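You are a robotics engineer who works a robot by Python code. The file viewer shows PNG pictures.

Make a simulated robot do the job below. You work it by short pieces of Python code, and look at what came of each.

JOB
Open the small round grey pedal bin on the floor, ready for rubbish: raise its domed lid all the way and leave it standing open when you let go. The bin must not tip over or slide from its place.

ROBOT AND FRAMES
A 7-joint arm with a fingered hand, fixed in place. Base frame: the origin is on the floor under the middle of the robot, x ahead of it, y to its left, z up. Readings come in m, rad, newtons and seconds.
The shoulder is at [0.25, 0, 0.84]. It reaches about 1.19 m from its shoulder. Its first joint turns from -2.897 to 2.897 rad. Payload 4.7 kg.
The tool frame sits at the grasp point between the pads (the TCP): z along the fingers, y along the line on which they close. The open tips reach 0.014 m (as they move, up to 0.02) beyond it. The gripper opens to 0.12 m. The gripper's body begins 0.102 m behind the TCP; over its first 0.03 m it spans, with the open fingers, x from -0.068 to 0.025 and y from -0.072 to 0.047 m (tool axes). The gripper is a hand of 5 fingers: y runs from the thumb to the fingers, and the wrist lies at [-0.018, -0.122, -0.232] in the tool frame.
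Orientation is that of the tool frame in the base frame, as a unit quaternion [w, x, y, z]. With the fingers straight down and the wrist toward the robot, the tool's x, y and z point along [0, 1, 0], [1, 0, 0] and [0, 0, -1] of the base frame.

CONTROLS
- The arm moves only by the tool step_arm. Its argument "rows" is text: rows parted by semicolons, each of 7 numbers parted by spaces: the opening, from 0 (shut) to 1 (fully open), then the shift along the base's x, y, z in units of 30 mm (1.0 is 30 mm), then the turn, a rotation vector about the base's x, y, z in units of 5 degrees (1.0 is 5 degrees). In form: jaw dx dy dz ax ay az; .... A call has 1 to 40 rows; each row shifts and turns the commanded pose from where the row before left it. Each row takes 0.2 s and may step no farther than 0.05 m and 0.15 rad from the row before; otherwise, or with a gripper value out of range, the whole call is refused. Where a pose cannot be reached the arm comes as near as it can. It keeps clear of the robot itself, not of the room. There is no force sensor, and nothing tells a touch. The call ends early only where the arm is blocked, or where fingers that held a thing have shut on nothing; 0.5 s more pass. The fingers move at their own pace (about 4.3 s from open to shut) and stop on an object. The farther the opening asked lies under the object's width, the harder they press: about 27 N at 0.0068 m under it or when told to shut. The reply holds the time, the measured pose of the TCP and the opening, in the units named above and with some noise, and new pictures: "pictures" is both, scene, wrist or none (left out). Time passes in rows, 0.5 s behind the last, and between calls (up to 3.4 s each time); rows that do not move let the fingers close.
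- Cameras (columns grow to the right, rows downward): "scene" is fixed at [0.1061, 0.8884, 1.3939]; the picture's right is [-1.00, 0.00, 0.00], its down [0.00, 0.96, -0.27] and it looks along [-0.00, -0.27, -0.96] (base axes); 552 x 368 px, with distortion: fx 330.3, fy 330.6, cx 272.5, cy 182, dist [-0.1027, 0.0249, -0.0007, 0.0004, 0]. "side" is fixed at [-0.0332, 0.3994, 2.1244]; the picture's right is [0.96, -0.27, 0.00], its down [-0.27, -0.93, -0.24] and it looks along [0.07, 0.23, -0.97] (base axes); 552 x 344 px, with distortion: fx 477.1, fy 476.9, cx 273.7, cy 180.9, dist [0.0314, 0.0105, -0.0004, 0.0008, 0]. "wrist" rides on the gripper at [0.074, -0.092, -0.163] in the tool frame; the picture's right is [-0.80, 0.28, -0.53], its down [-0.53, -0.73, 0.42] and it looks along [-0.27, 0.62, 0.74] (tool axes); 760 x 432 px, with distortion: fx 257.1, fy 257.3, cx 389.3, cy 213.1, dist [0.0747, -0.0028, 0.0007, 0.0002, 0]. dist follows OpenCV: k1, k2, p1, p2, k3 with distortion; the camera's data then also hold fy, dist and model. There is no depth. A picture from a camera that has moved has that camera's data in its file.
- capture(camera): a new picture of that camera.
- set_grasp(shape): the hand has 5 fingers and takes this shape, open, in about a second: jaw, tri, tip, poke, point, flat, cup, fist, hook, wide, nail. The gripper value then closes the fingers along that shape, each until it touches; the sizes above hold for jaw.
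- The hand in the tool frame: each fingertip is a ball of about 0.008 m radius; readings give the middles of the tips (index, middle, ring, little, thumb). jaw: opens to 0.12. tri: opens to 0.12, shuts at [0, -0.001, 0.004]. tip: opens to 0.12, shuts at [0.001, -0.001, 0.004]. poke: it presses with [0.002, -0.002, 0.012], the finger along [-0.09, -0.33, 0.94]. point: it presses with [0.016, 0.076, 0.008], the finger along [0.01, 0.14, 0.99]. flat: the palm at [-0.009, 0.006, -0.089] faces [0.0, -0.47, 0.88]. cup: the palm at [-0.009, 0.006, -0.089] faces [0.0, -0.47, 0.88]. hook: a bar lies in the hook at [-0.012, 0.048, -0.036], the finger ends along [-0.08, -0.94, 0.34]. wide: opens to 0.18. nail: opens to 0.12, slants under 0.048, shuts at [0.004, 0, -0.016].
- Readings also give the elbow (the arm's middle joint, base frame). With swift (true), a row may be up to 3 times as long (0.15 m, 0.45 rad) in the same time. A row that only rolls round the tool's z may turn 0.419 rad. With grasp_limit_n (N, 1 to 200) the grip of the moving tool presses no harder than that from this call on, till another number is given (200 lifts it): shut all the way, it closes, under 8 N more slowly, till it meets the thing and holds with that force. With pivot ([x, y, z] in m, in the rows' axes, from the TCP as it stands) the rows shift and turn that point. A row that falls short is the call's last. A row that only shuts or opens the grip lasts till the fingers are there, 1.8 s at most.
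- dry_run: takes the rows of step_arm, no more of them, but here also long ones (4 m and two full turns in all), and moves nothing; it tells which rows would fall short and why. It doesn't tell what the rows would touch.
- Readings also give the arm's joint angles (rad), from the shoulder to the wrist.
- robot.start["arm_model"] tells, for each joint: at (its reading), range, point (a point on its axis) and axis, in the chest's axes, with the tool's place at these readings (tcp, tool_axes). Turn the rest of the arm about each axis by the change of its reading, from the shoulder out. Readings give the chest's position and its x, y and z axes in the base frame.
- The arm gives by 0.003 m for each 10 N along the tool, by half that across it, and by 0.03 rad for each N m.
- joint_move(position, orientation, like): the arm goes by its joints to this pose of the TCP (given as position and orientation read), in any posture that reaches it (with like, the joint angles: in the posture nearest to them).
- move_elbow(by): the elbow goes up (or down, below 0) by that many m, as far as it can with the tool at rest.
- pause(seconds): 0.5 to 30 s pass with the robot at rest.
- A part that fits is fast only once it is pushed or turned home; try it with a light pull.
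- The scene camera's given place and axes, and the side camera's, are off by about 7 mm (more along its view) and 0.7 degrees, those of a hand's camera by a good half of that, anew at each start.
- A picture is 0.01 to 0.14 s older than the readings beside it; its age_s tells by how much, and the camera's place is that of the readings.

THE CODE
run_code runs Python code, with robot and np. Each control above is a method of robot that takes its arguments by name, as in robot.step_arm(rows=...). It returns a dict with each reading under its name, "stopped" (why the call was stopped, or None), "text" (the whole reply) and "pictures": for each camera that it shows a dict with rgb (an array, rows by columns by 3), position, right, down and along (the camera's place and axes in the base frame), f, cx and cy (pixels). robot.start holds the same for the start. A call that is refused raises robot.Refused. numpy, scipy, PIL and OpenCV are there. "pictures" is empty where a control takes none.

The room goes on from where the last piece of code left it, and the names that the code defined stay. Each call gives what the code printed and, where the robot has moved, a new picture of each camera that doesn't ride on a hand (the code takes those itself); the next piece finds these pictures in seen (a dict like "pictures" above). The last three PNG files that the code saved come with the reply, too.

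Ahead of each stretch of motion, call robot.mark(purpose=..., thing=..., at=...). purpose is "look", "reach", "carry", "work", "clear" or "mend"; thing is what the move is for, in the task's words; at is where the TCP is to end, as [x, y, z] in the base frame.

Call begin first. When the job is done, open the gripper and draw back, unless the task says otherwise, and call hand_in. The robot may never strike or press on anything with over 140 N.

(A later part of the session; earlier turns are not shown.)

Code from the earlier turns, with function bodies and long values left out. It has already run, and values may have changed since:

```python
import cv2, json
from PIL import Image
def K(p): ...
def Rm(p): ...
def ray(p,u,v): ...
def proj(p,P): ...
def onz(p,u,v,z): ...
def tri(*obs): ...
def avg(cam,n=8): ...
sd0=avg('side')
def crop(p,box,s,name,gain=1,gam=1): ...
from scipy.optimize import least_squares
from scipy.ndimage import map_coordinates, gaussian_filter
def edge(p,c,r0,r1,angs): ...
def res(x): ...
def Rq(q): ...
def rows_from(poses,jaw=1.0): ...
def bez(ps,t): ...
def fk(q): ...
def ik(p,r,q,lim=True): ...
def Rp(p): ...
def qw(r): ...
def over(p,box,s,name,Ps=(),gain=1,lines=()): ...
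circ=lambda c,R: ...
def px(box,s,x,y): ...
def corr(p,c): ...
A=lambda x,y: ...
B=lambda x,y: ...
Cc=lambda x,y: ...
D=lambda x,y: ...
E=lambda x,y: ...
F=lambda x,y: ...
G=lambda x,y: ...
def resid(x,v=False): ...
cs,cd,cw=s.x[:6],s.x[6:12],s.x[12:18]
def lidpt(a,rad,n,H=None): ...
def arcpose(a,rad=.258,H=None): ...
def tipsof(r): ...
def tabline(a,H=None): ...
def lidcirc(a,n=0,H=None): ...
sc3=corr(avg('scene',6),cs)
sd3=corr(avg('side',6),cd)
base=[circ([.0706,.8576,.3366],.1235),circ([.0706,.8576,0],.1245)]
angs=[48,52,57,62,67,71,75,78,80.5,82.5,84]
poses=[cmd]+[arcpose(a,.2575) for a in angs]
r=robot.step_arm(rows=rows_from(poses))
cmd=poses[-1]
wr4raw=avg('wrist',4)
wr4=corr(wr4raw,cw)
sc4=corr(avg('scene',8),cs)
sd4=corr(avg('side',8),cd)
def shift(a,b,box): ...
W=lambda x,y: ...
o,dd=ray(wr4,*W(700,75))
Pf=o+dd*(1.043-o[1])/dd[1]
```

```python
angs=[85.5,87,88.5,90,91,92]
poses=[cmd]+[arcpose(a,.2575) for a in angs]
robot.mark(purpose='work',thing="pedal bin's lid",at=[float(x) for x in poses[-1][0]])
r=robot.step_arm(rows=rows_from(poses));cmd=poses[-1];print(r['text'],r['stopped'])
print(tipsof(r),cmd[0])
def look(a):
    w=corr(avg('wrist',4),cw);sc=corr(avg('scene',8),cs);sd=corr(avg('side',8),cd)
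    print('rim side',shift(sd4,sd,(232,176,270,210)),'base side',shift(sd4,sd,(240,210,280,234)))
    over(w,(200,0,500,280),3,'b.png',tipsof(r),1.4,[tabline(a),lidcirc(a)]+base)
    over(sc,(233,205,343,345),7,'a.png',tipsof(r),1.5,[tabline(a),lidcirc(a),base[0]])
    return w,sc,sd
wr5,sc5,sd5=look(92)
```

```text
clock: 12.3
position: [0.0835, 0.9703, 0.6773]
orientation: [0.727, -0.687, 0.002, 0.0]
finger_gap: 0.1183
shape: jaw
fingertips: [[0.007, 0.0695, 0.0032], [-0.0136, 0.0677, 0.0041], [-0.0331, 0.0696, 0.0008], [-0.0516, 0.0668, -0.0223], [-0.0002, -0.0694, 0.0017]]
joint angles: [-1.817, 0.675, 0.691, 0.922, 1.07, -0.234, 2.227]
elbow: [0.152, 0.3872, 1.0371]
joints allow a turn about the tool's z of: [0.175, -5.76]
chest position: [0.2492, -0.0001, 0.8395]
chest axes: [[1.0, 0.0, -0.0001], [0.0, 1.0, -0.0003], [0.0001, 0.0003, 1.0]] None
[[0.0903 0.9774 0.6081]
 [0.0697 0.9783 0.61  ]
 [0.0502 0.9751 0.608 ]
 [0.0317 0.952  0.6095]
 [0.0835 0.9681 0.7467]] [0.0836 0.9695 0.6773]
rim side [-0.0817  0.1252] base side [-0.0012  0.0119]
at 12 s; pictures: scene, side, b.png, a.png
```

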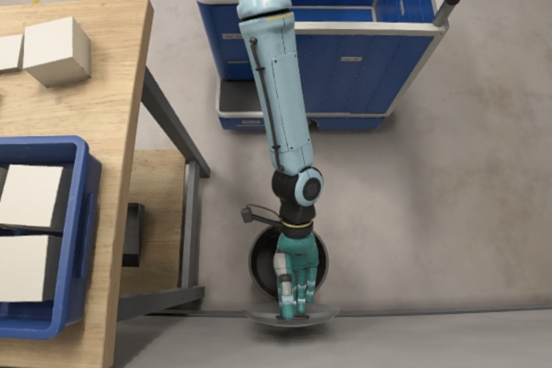

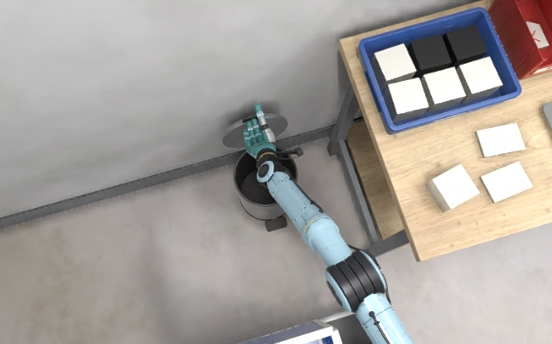

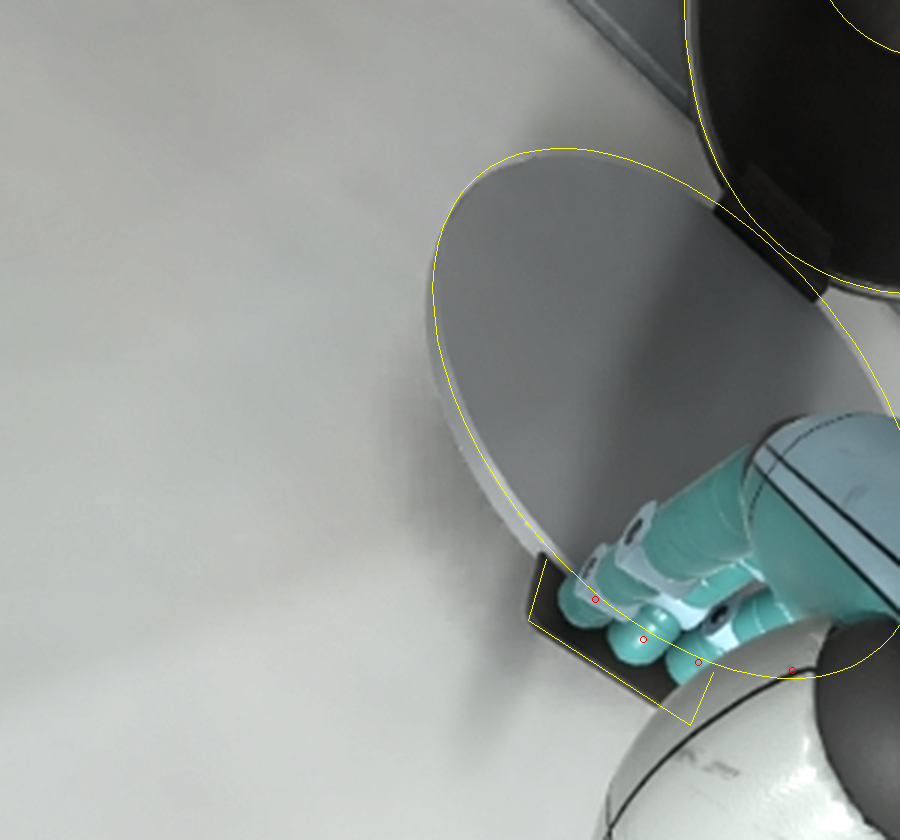

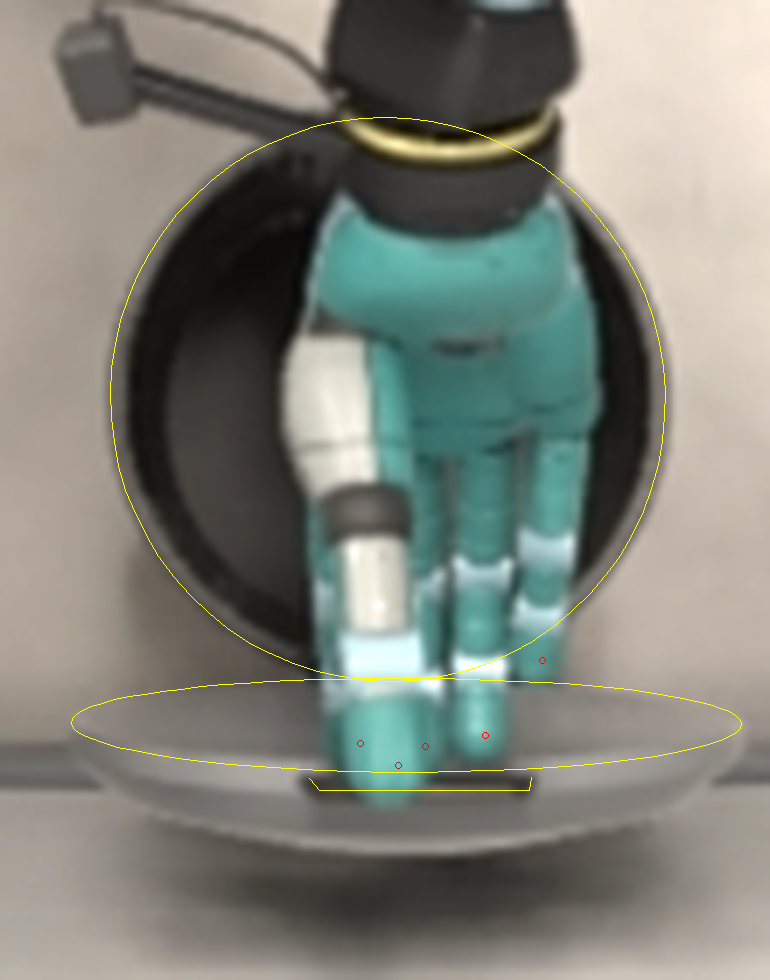

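```python
angs=[93,94,95,95.7]
poses=[cmd]+[arcpose(a,.2575) for a in angs]
robot.mark(purpose='work',thing="pedal bin's lid",at=[float(x) for x in poses[-1][0]])
r=robot.step_arm(rows=rows_from(poses));cmd=poses[-1];print(r['text'],r['stopped'])
print(tipsof(r),cmd[0])
wr6,sc6,sd6=look(95.7)
```

```text
clock: 13.6
position: [0.0829, 0.9843, 0.6759]
orientation: [0.729, -0.684, 0.001, 0.002]
finger_gap: 0.1175
shape: jaw
fingertips: [[0.007, 0.0695, 0.0032], [-0.0129, 0.0671, 0.0045], [-0.0331, 0.0696, 0.0008], [-0.0516, 0.0668, -0.0223], [-0.0002, -0.0694, 0.0017]]
joint angles: [-1.813, 0.726, 0.639, 0.908, 1.098, -0.227, 2.194]
elbow: [0.152, 0.3962, 1.0322]
joints allow a turn about the tool's z of: [0.175, -5.76]
chest position: [0.2492, -0.0002, 0.8395]
chest axes: [[1.0, -0.0001, -0.0001], [0.0001, 1.0, -0.0001], [0.0001, 0.0001, 1.0]] None
[[0.0896 0.9919 0.6067]
 [0.0697 0.993  0.6093]
 [0.0495 0.9895 0.6066]
 [0.031  0.9662 0.608 ]
 [0.083  0.9816 0.7453]] [0.0836 0.9852 0.6767]
rim side [-0.3506 -0.1077] base side [ 0.0336 -0.0721]
at 14 s; pictures: scene, side, b.png, a.png
```

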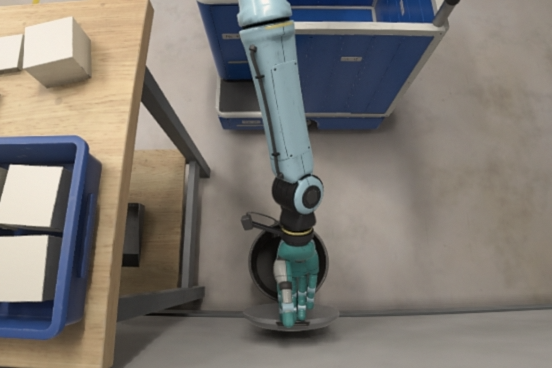

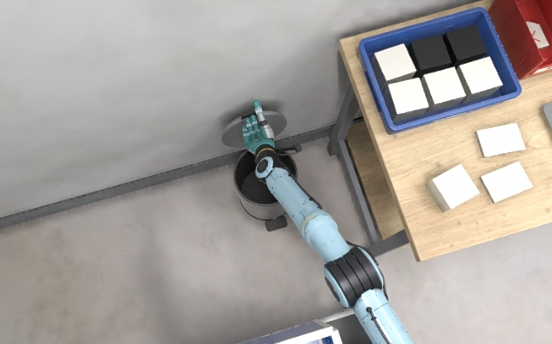

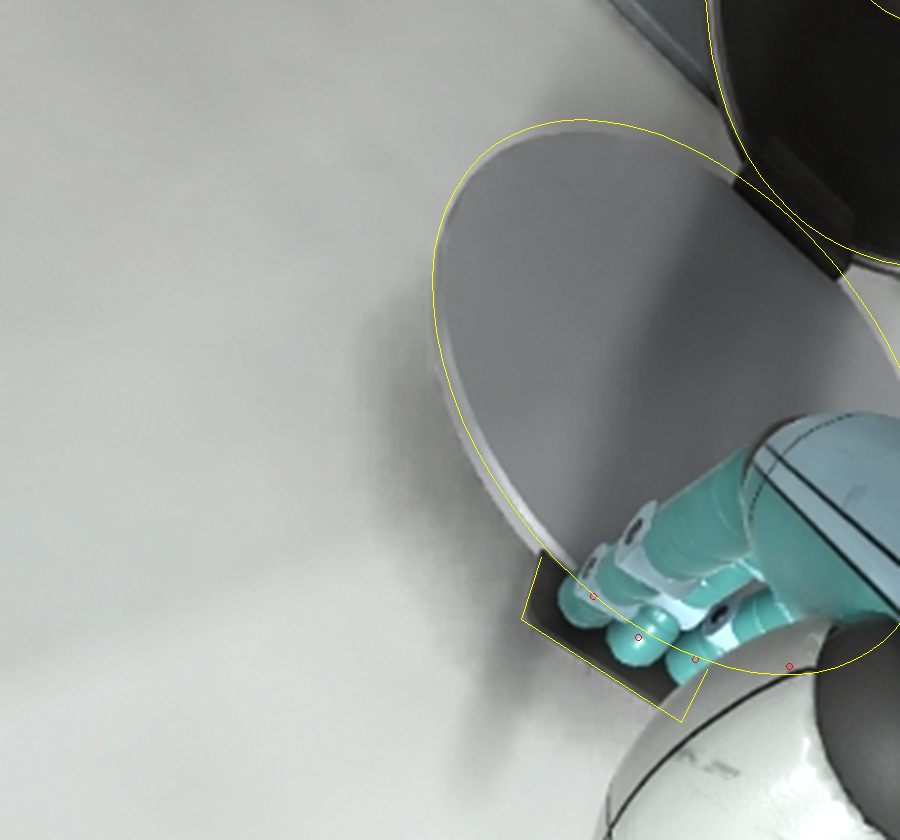

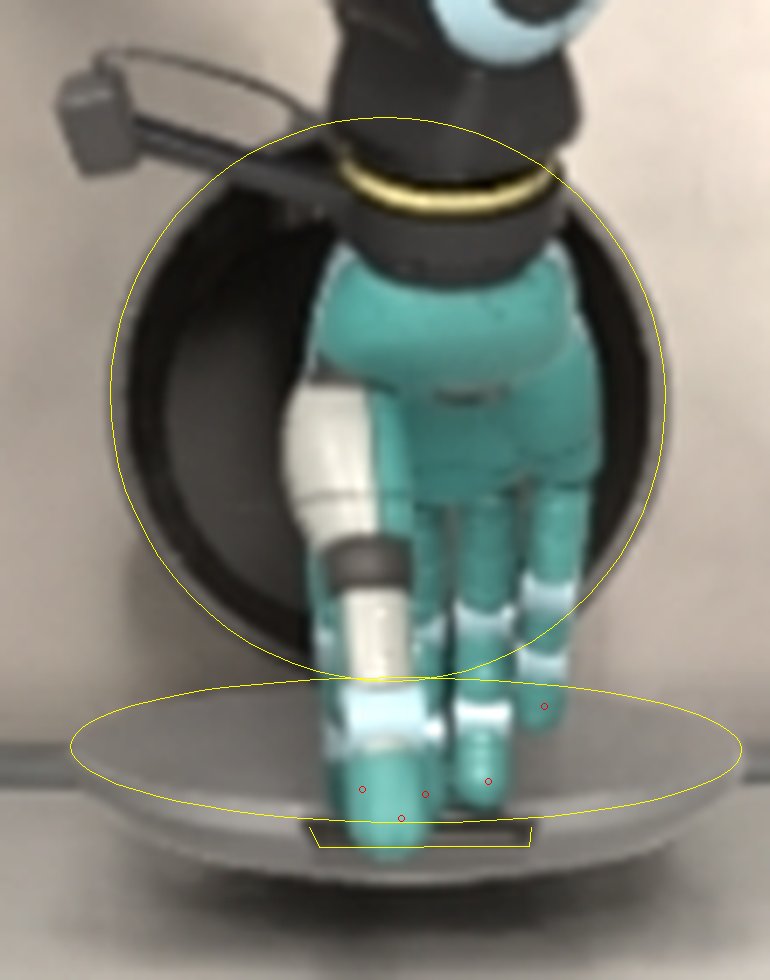

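```python
sd6b=corr(avg('side',16),cd);sc6b=corr(avg('scene',16),cs)
def prof(p,th,z=.345,rr=np.arange(.100,.140,.0005)):
    g=cv2.cvtColor(p['rgb'],cv2.COLOR_RGB2GRAY).astype(float);out=0
    for t in np.radians(th):
        uv=proj(p,np.c_[.0706+rr*np.cos(t),.8576+rr*np.sin(t),np.full(len(rr),z)]);out=out+map_coordinates(g,[uv[:,1],uv[:,0]],order=3)
    return rr,out/len(th)
def edg(p,th):
    rr,v=prof(p,th);m=(v[:8].mean()+v[-8:].mean())/2;i=np.argmax(v>m);return round(1000*np.interp(m,v[i-1:i+1],rr[i-1:i+1]),2)
for n,p in(('84',sd4),('92',sd5),('95',sd6),('95b',sd6b)):
    print(n,[edg(p,np.arange(a-10,a+10)) for a in(160,180,205,230,250,268)],shift(sd4,p,(262,218,282,236)),shift(sd4,p,(100,175,200,210)),shift(sd4,p,(420,150,480,215)))
for n,p in(('84',sc4),('92',sc5),('95',sc6),('95b',sc6b)):
    print(n,[edg(p,np.arange(a-8,a+8)) for a in(-35,0,35,52,180,215)])
im=np.hstack([p['rgb'][145:240,225:305] for p in(sd4,sd5,sd6b)])
df=np.hstack([np.clip(128+4*(p['rgb'][145:240,225:305].astype(int)-q_['rgb'][145:240,225:305]),0,255).astype(np.uint8) for p,q_ in((sd5,sd4),(sd6,sd5),(sd6b,sd6))])
Image.fromarray(np.vstack([im,df])).resize((1200,950),Image.LANCZOS).save('a.png')
```

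```text
84 [np.float64(118.16), np.float64(120.18), np.float64(120.22), np.float64(119.89), np.float64(119.13), np.float64(119.36)] [-0.  0.] [-0. -0.] [0. 0.]
92 [np.float64(118.19), np.float64(120.25), np.float64(120.14), np.float64(119.85), np.float64(118.85), np.float64(119.07)] [-0.0211  0.0123] [-0.0833  0.0052] [-0.0017 -0.0004]
95 [np.float64(118.96), np.float64(119.91), np.float64(119.9), np.float64(118.32), np.float64(117.21), np.float64(117.31)] [ 0.0295 -0.0722] [-0.1008  0.0045] [-0.0014  0.0004]
95b [np.float64(118.96), np.float64(119.94), np.float64(119.94), np.float64(118.31), np.float64(117.2), np.float64(117.31)] [ 0.0307 -0.074 ] [-0.1073  0.0075] [-0.0027  0.001 ]
84 [np.float64(118.36), np.float64(118.43), np.float64(117.34), np.float64(117.57), np.float64(118.06), np.float64(123.54)]
92 [np.float64(118.23), np.float64(118.15), np.float64(117.2), np.float64(116.35), np.float64(117.97), np.float64(123.43)]
95 [np.float64(117.51), np.float64(118.05), np.float64(118.33), np.float64(117.5), np.float64(117.97), np.float64(119.91)]
95b [np.float64(117.52), np.float64(118.03), np.float64(118.35), np.float64(117.46), np.float64(117.96), np.float64(119.87)]
at 14 s; pictures: a.png
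```

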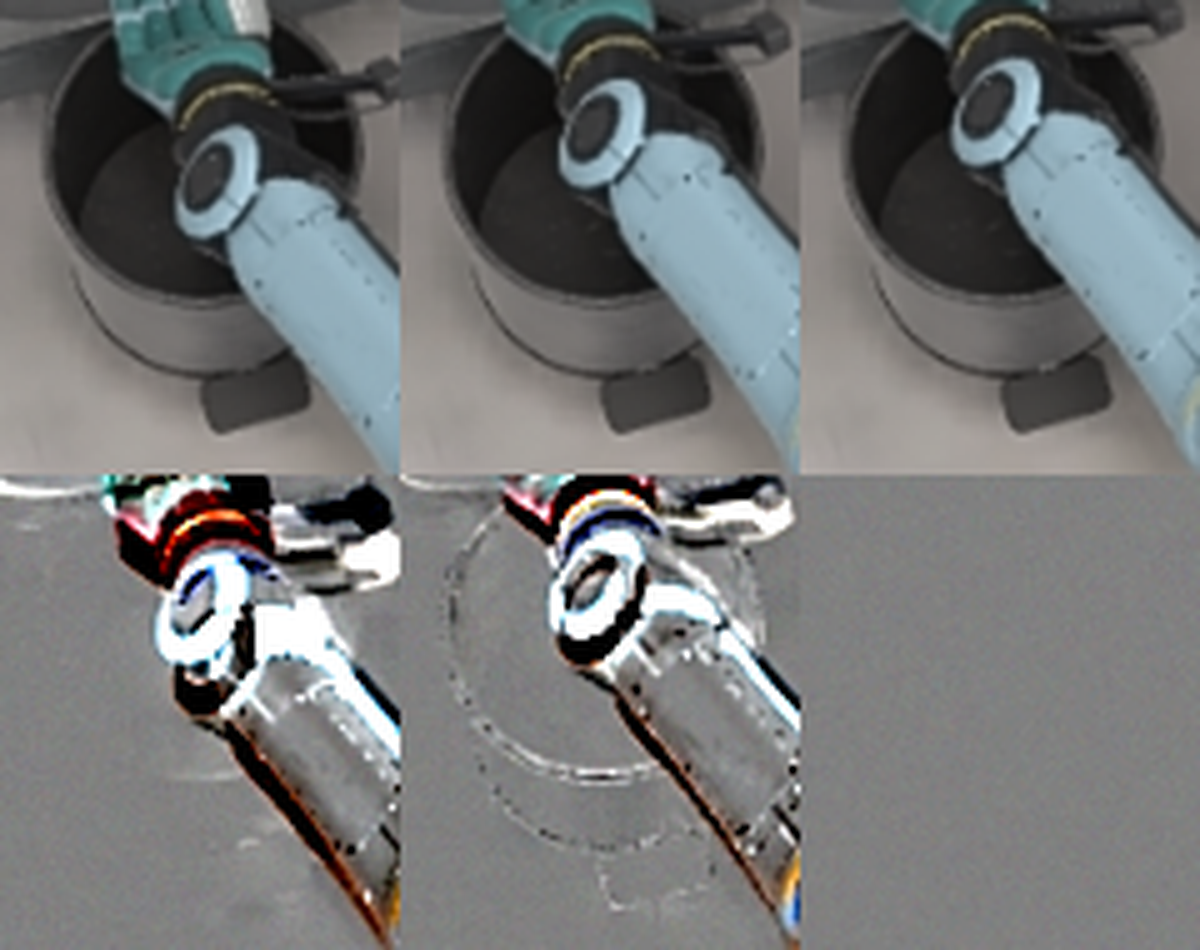

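```python
angs=[95.2,94.4,93,90.5,87,83,80]
poses=[cmd]+[arcpose(a,.2575) for a in angs]
robot.mark(purpose='clear',thing="pedal bin's lid",at=[float(x) for x in poses[-1][0]])
r=robot.step_arm(rows=rows_from(poses));cmd=poses[-1];print(r['text'],r['stopped'])
wr7,sc7,sd7=look(95)
print([edg(sd7,np.arange(a-10,a+10)) for a in(160,180,205,230,250,268)],shift(sd4,sd7,(262,218,282,236)))
```

```text
clock: 15.7
position: [0.0839, 0.9203, 0.6725]
orientation: [0.714, -0.7, -0.001, 0.0]
finger_gap: 0.1187
shape: jaw
fingertips: [[0.007, 0.0695, 0.0032], [-0.0136, 0.0687, 0.0048], [-0.0331, 0.0696, 0.0008], [-0.0516, 0.0668, -0.0223], [-0.0002, -0.0694, 0.0017]]
joint angles: [-1.833, 0.529, 0.826, 0.988, 1.019, -0.248, 2.29]
elbow: [0.1526, 0.3582, 1.0639]
joints allow a turn about the tool's z of: [0.175, -5.934]
chest position: [0.2491, -0.0001, 0.8395]
chest axes: [[1.0, 0.0, -0.0001], [0.0, 1.0, -0.0002], [0.0001, 0.0002, 1.0]] None
rim side [1.5241 4.0412] base side [-0.087   0.0556]
[np.float64(118.42), np.float64(119.56), np.float64(119.86), np.float64(119.58), np.float64(119.73), np.float64(118.8)] [ 0.2245 -0.0472]
at 16 s; pictures: scene, side, b.png, a.png
```

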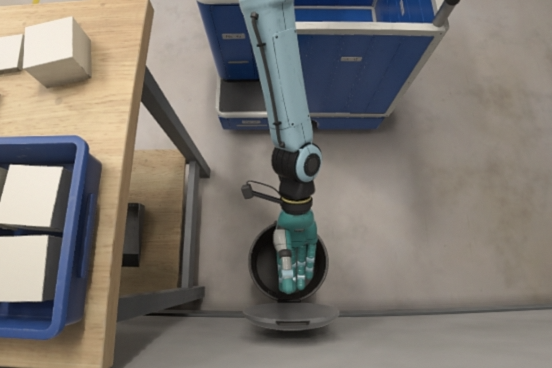

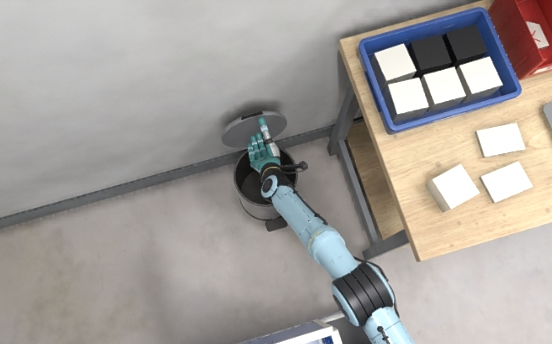

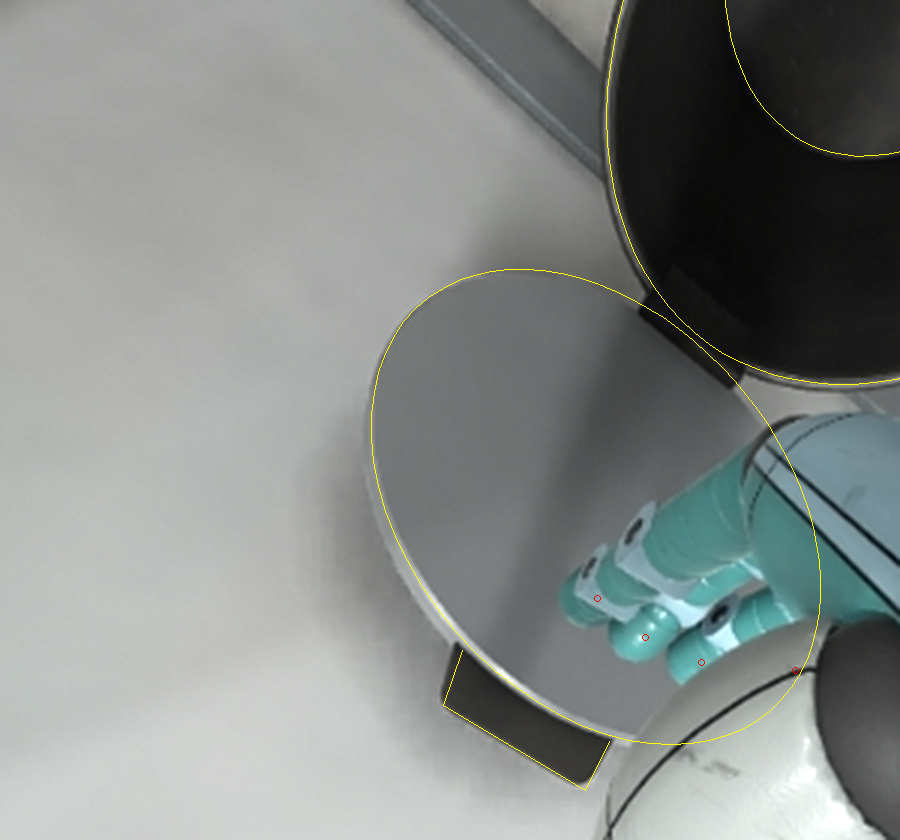

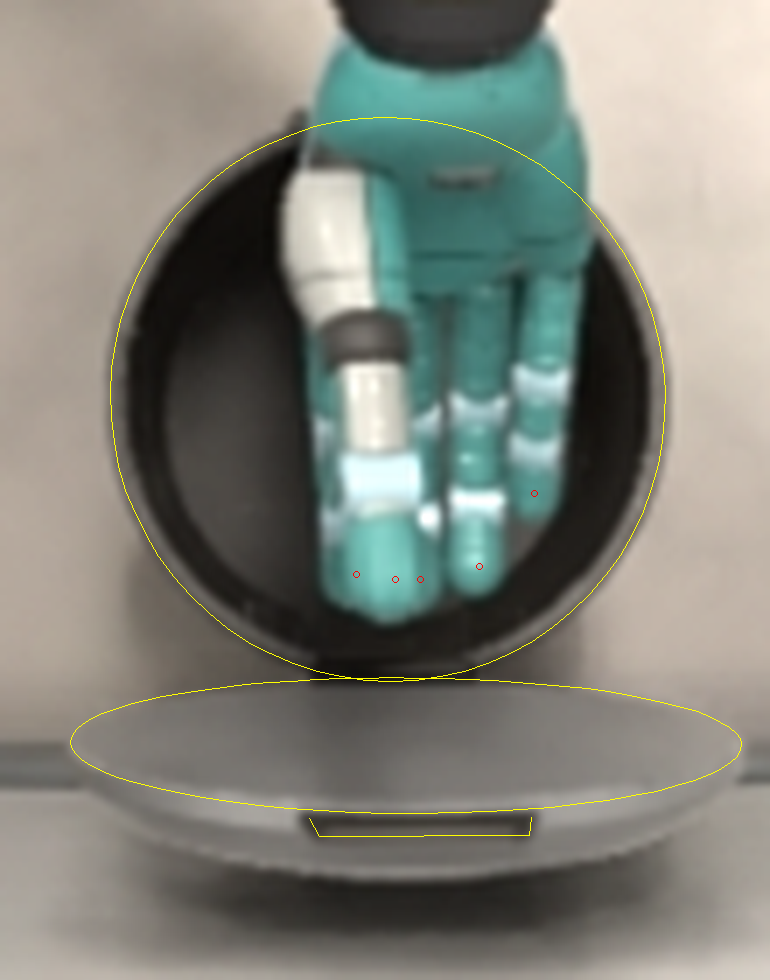

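```python
Pe=np.array([0.0836,0.66,0.72]);ts=np.linspace(0,1,11);ss=3*ts**2-2*ts**3
poses=[(cmd[0]+(Pe-cmd[0])*s_,cmd[1]) for s_ in ss]
d=robot.dry_run(rows=rows_from(poses));print(d['text'])
if d['text'].startswith('every row'):
    robot.mark(purpose='clear',thing="pedal bin",at=[float(x) for x in Pe])
    r=robot.step_arm(rows=rows_from(poses));cmd=poses[-1];print(r['text'],r['stopped'])
    sc8=corr(avg('scene',8),cs);sd8=corr(avg('side',8),cd);wr8=corr(avg('wrist',3),cw)
    print('lid shift px',shift(sc7,sc8,(240,305,342,336)),shift(sd7,sd8,(220,110,246,150)))
    over(sc8,(233,205,343,345),7,'a.png',(),1.5,[tabline(95),lidcirc(95),base[0]])
    over(wr8,(0,0,760,432),2,'b.png',(),1.2,[tabline(95),lidcirc(95)]+base)
```

```text
every row is in reach
fingertips at the last pose, as now bent (base frame): [[0.09, 0.666, 0.651], [0.07, 0.666, 0.651], [0.05, 0.662, 0.651], [0.032, 0.64, 0.652], [0.083, 0.661, 0.789]]
clock: 18.1
position: [0.0822, 0.6612, 0.7215]
orientation: [0.714, -0.7, -0.001, 0.001]
finger_gap: 0.1187
shape: jaw
fingertips: [[0.0065, 0.0674, 0.0037], [-0.0136, 0.0687, 0.0048], [-0.0331, 0.0696, 0.0008], [-0.0516, 0.0668, -0.0223], [-0.0002, -0.0694, 0.0017]]
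joint angles: [-1.981, -0.192, 1.215, 1.515, 0.853, -0.442, 2.585]
elbow: [0.1788, 0.1694, 1.1734]
joints allow a turn about the tool's z of: [0.175, -5.934]
chest position: [0.2492, -0.0002, 0.8395]
chest axes: [[1.0, 0.0, -0.0001], [0.0, 1.0, -0.0001], [0.0001, 0.0001, 1.0]] None
lid shift px [-0.0418 -0.0652] [-0.0643  0.0225]
at 18 s; pictures: scene, side, a.png, b.png
```

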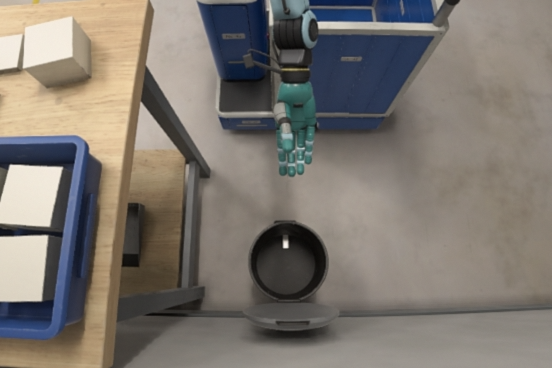

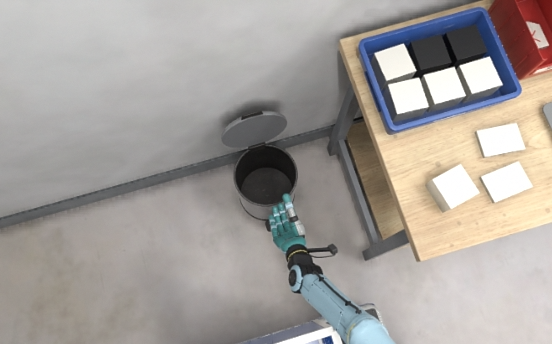

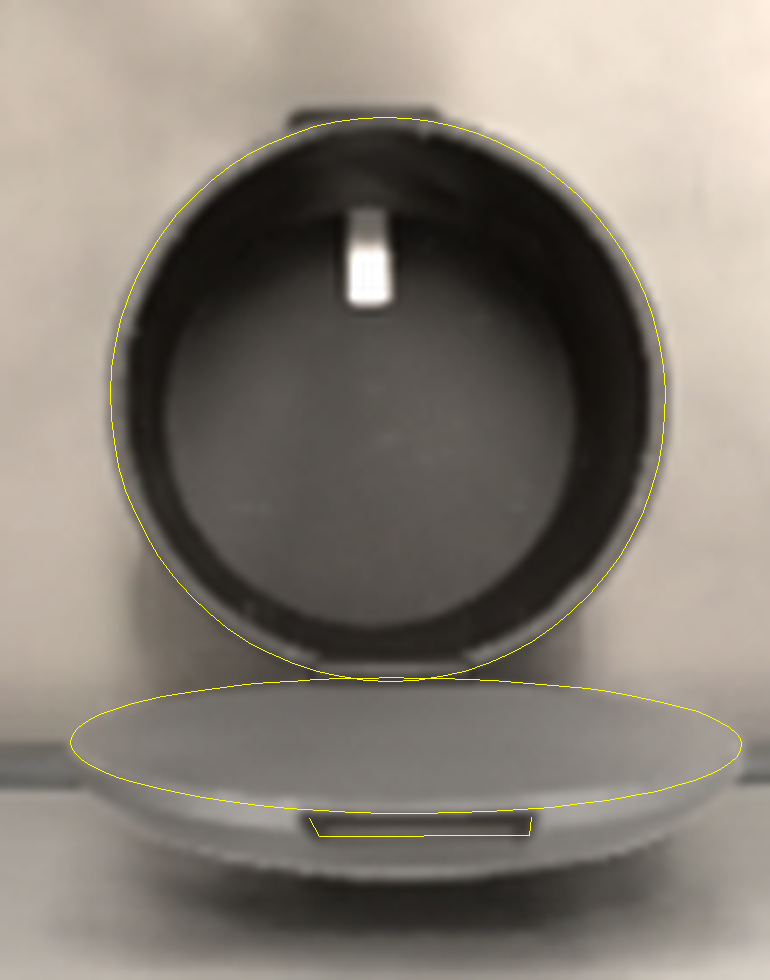

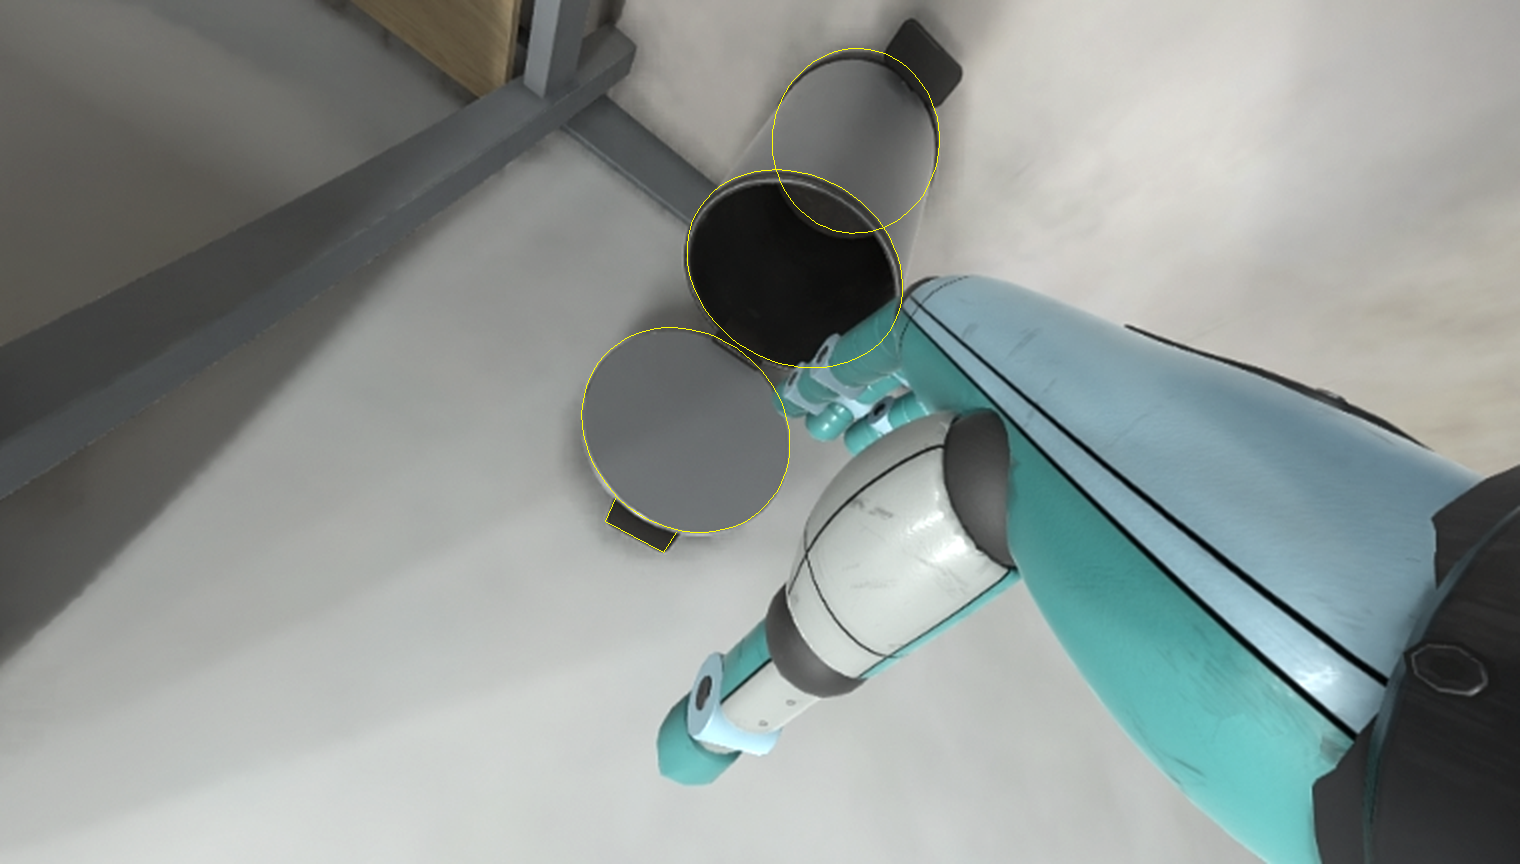

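Request:
hand_in()

```text
Handed in.
```

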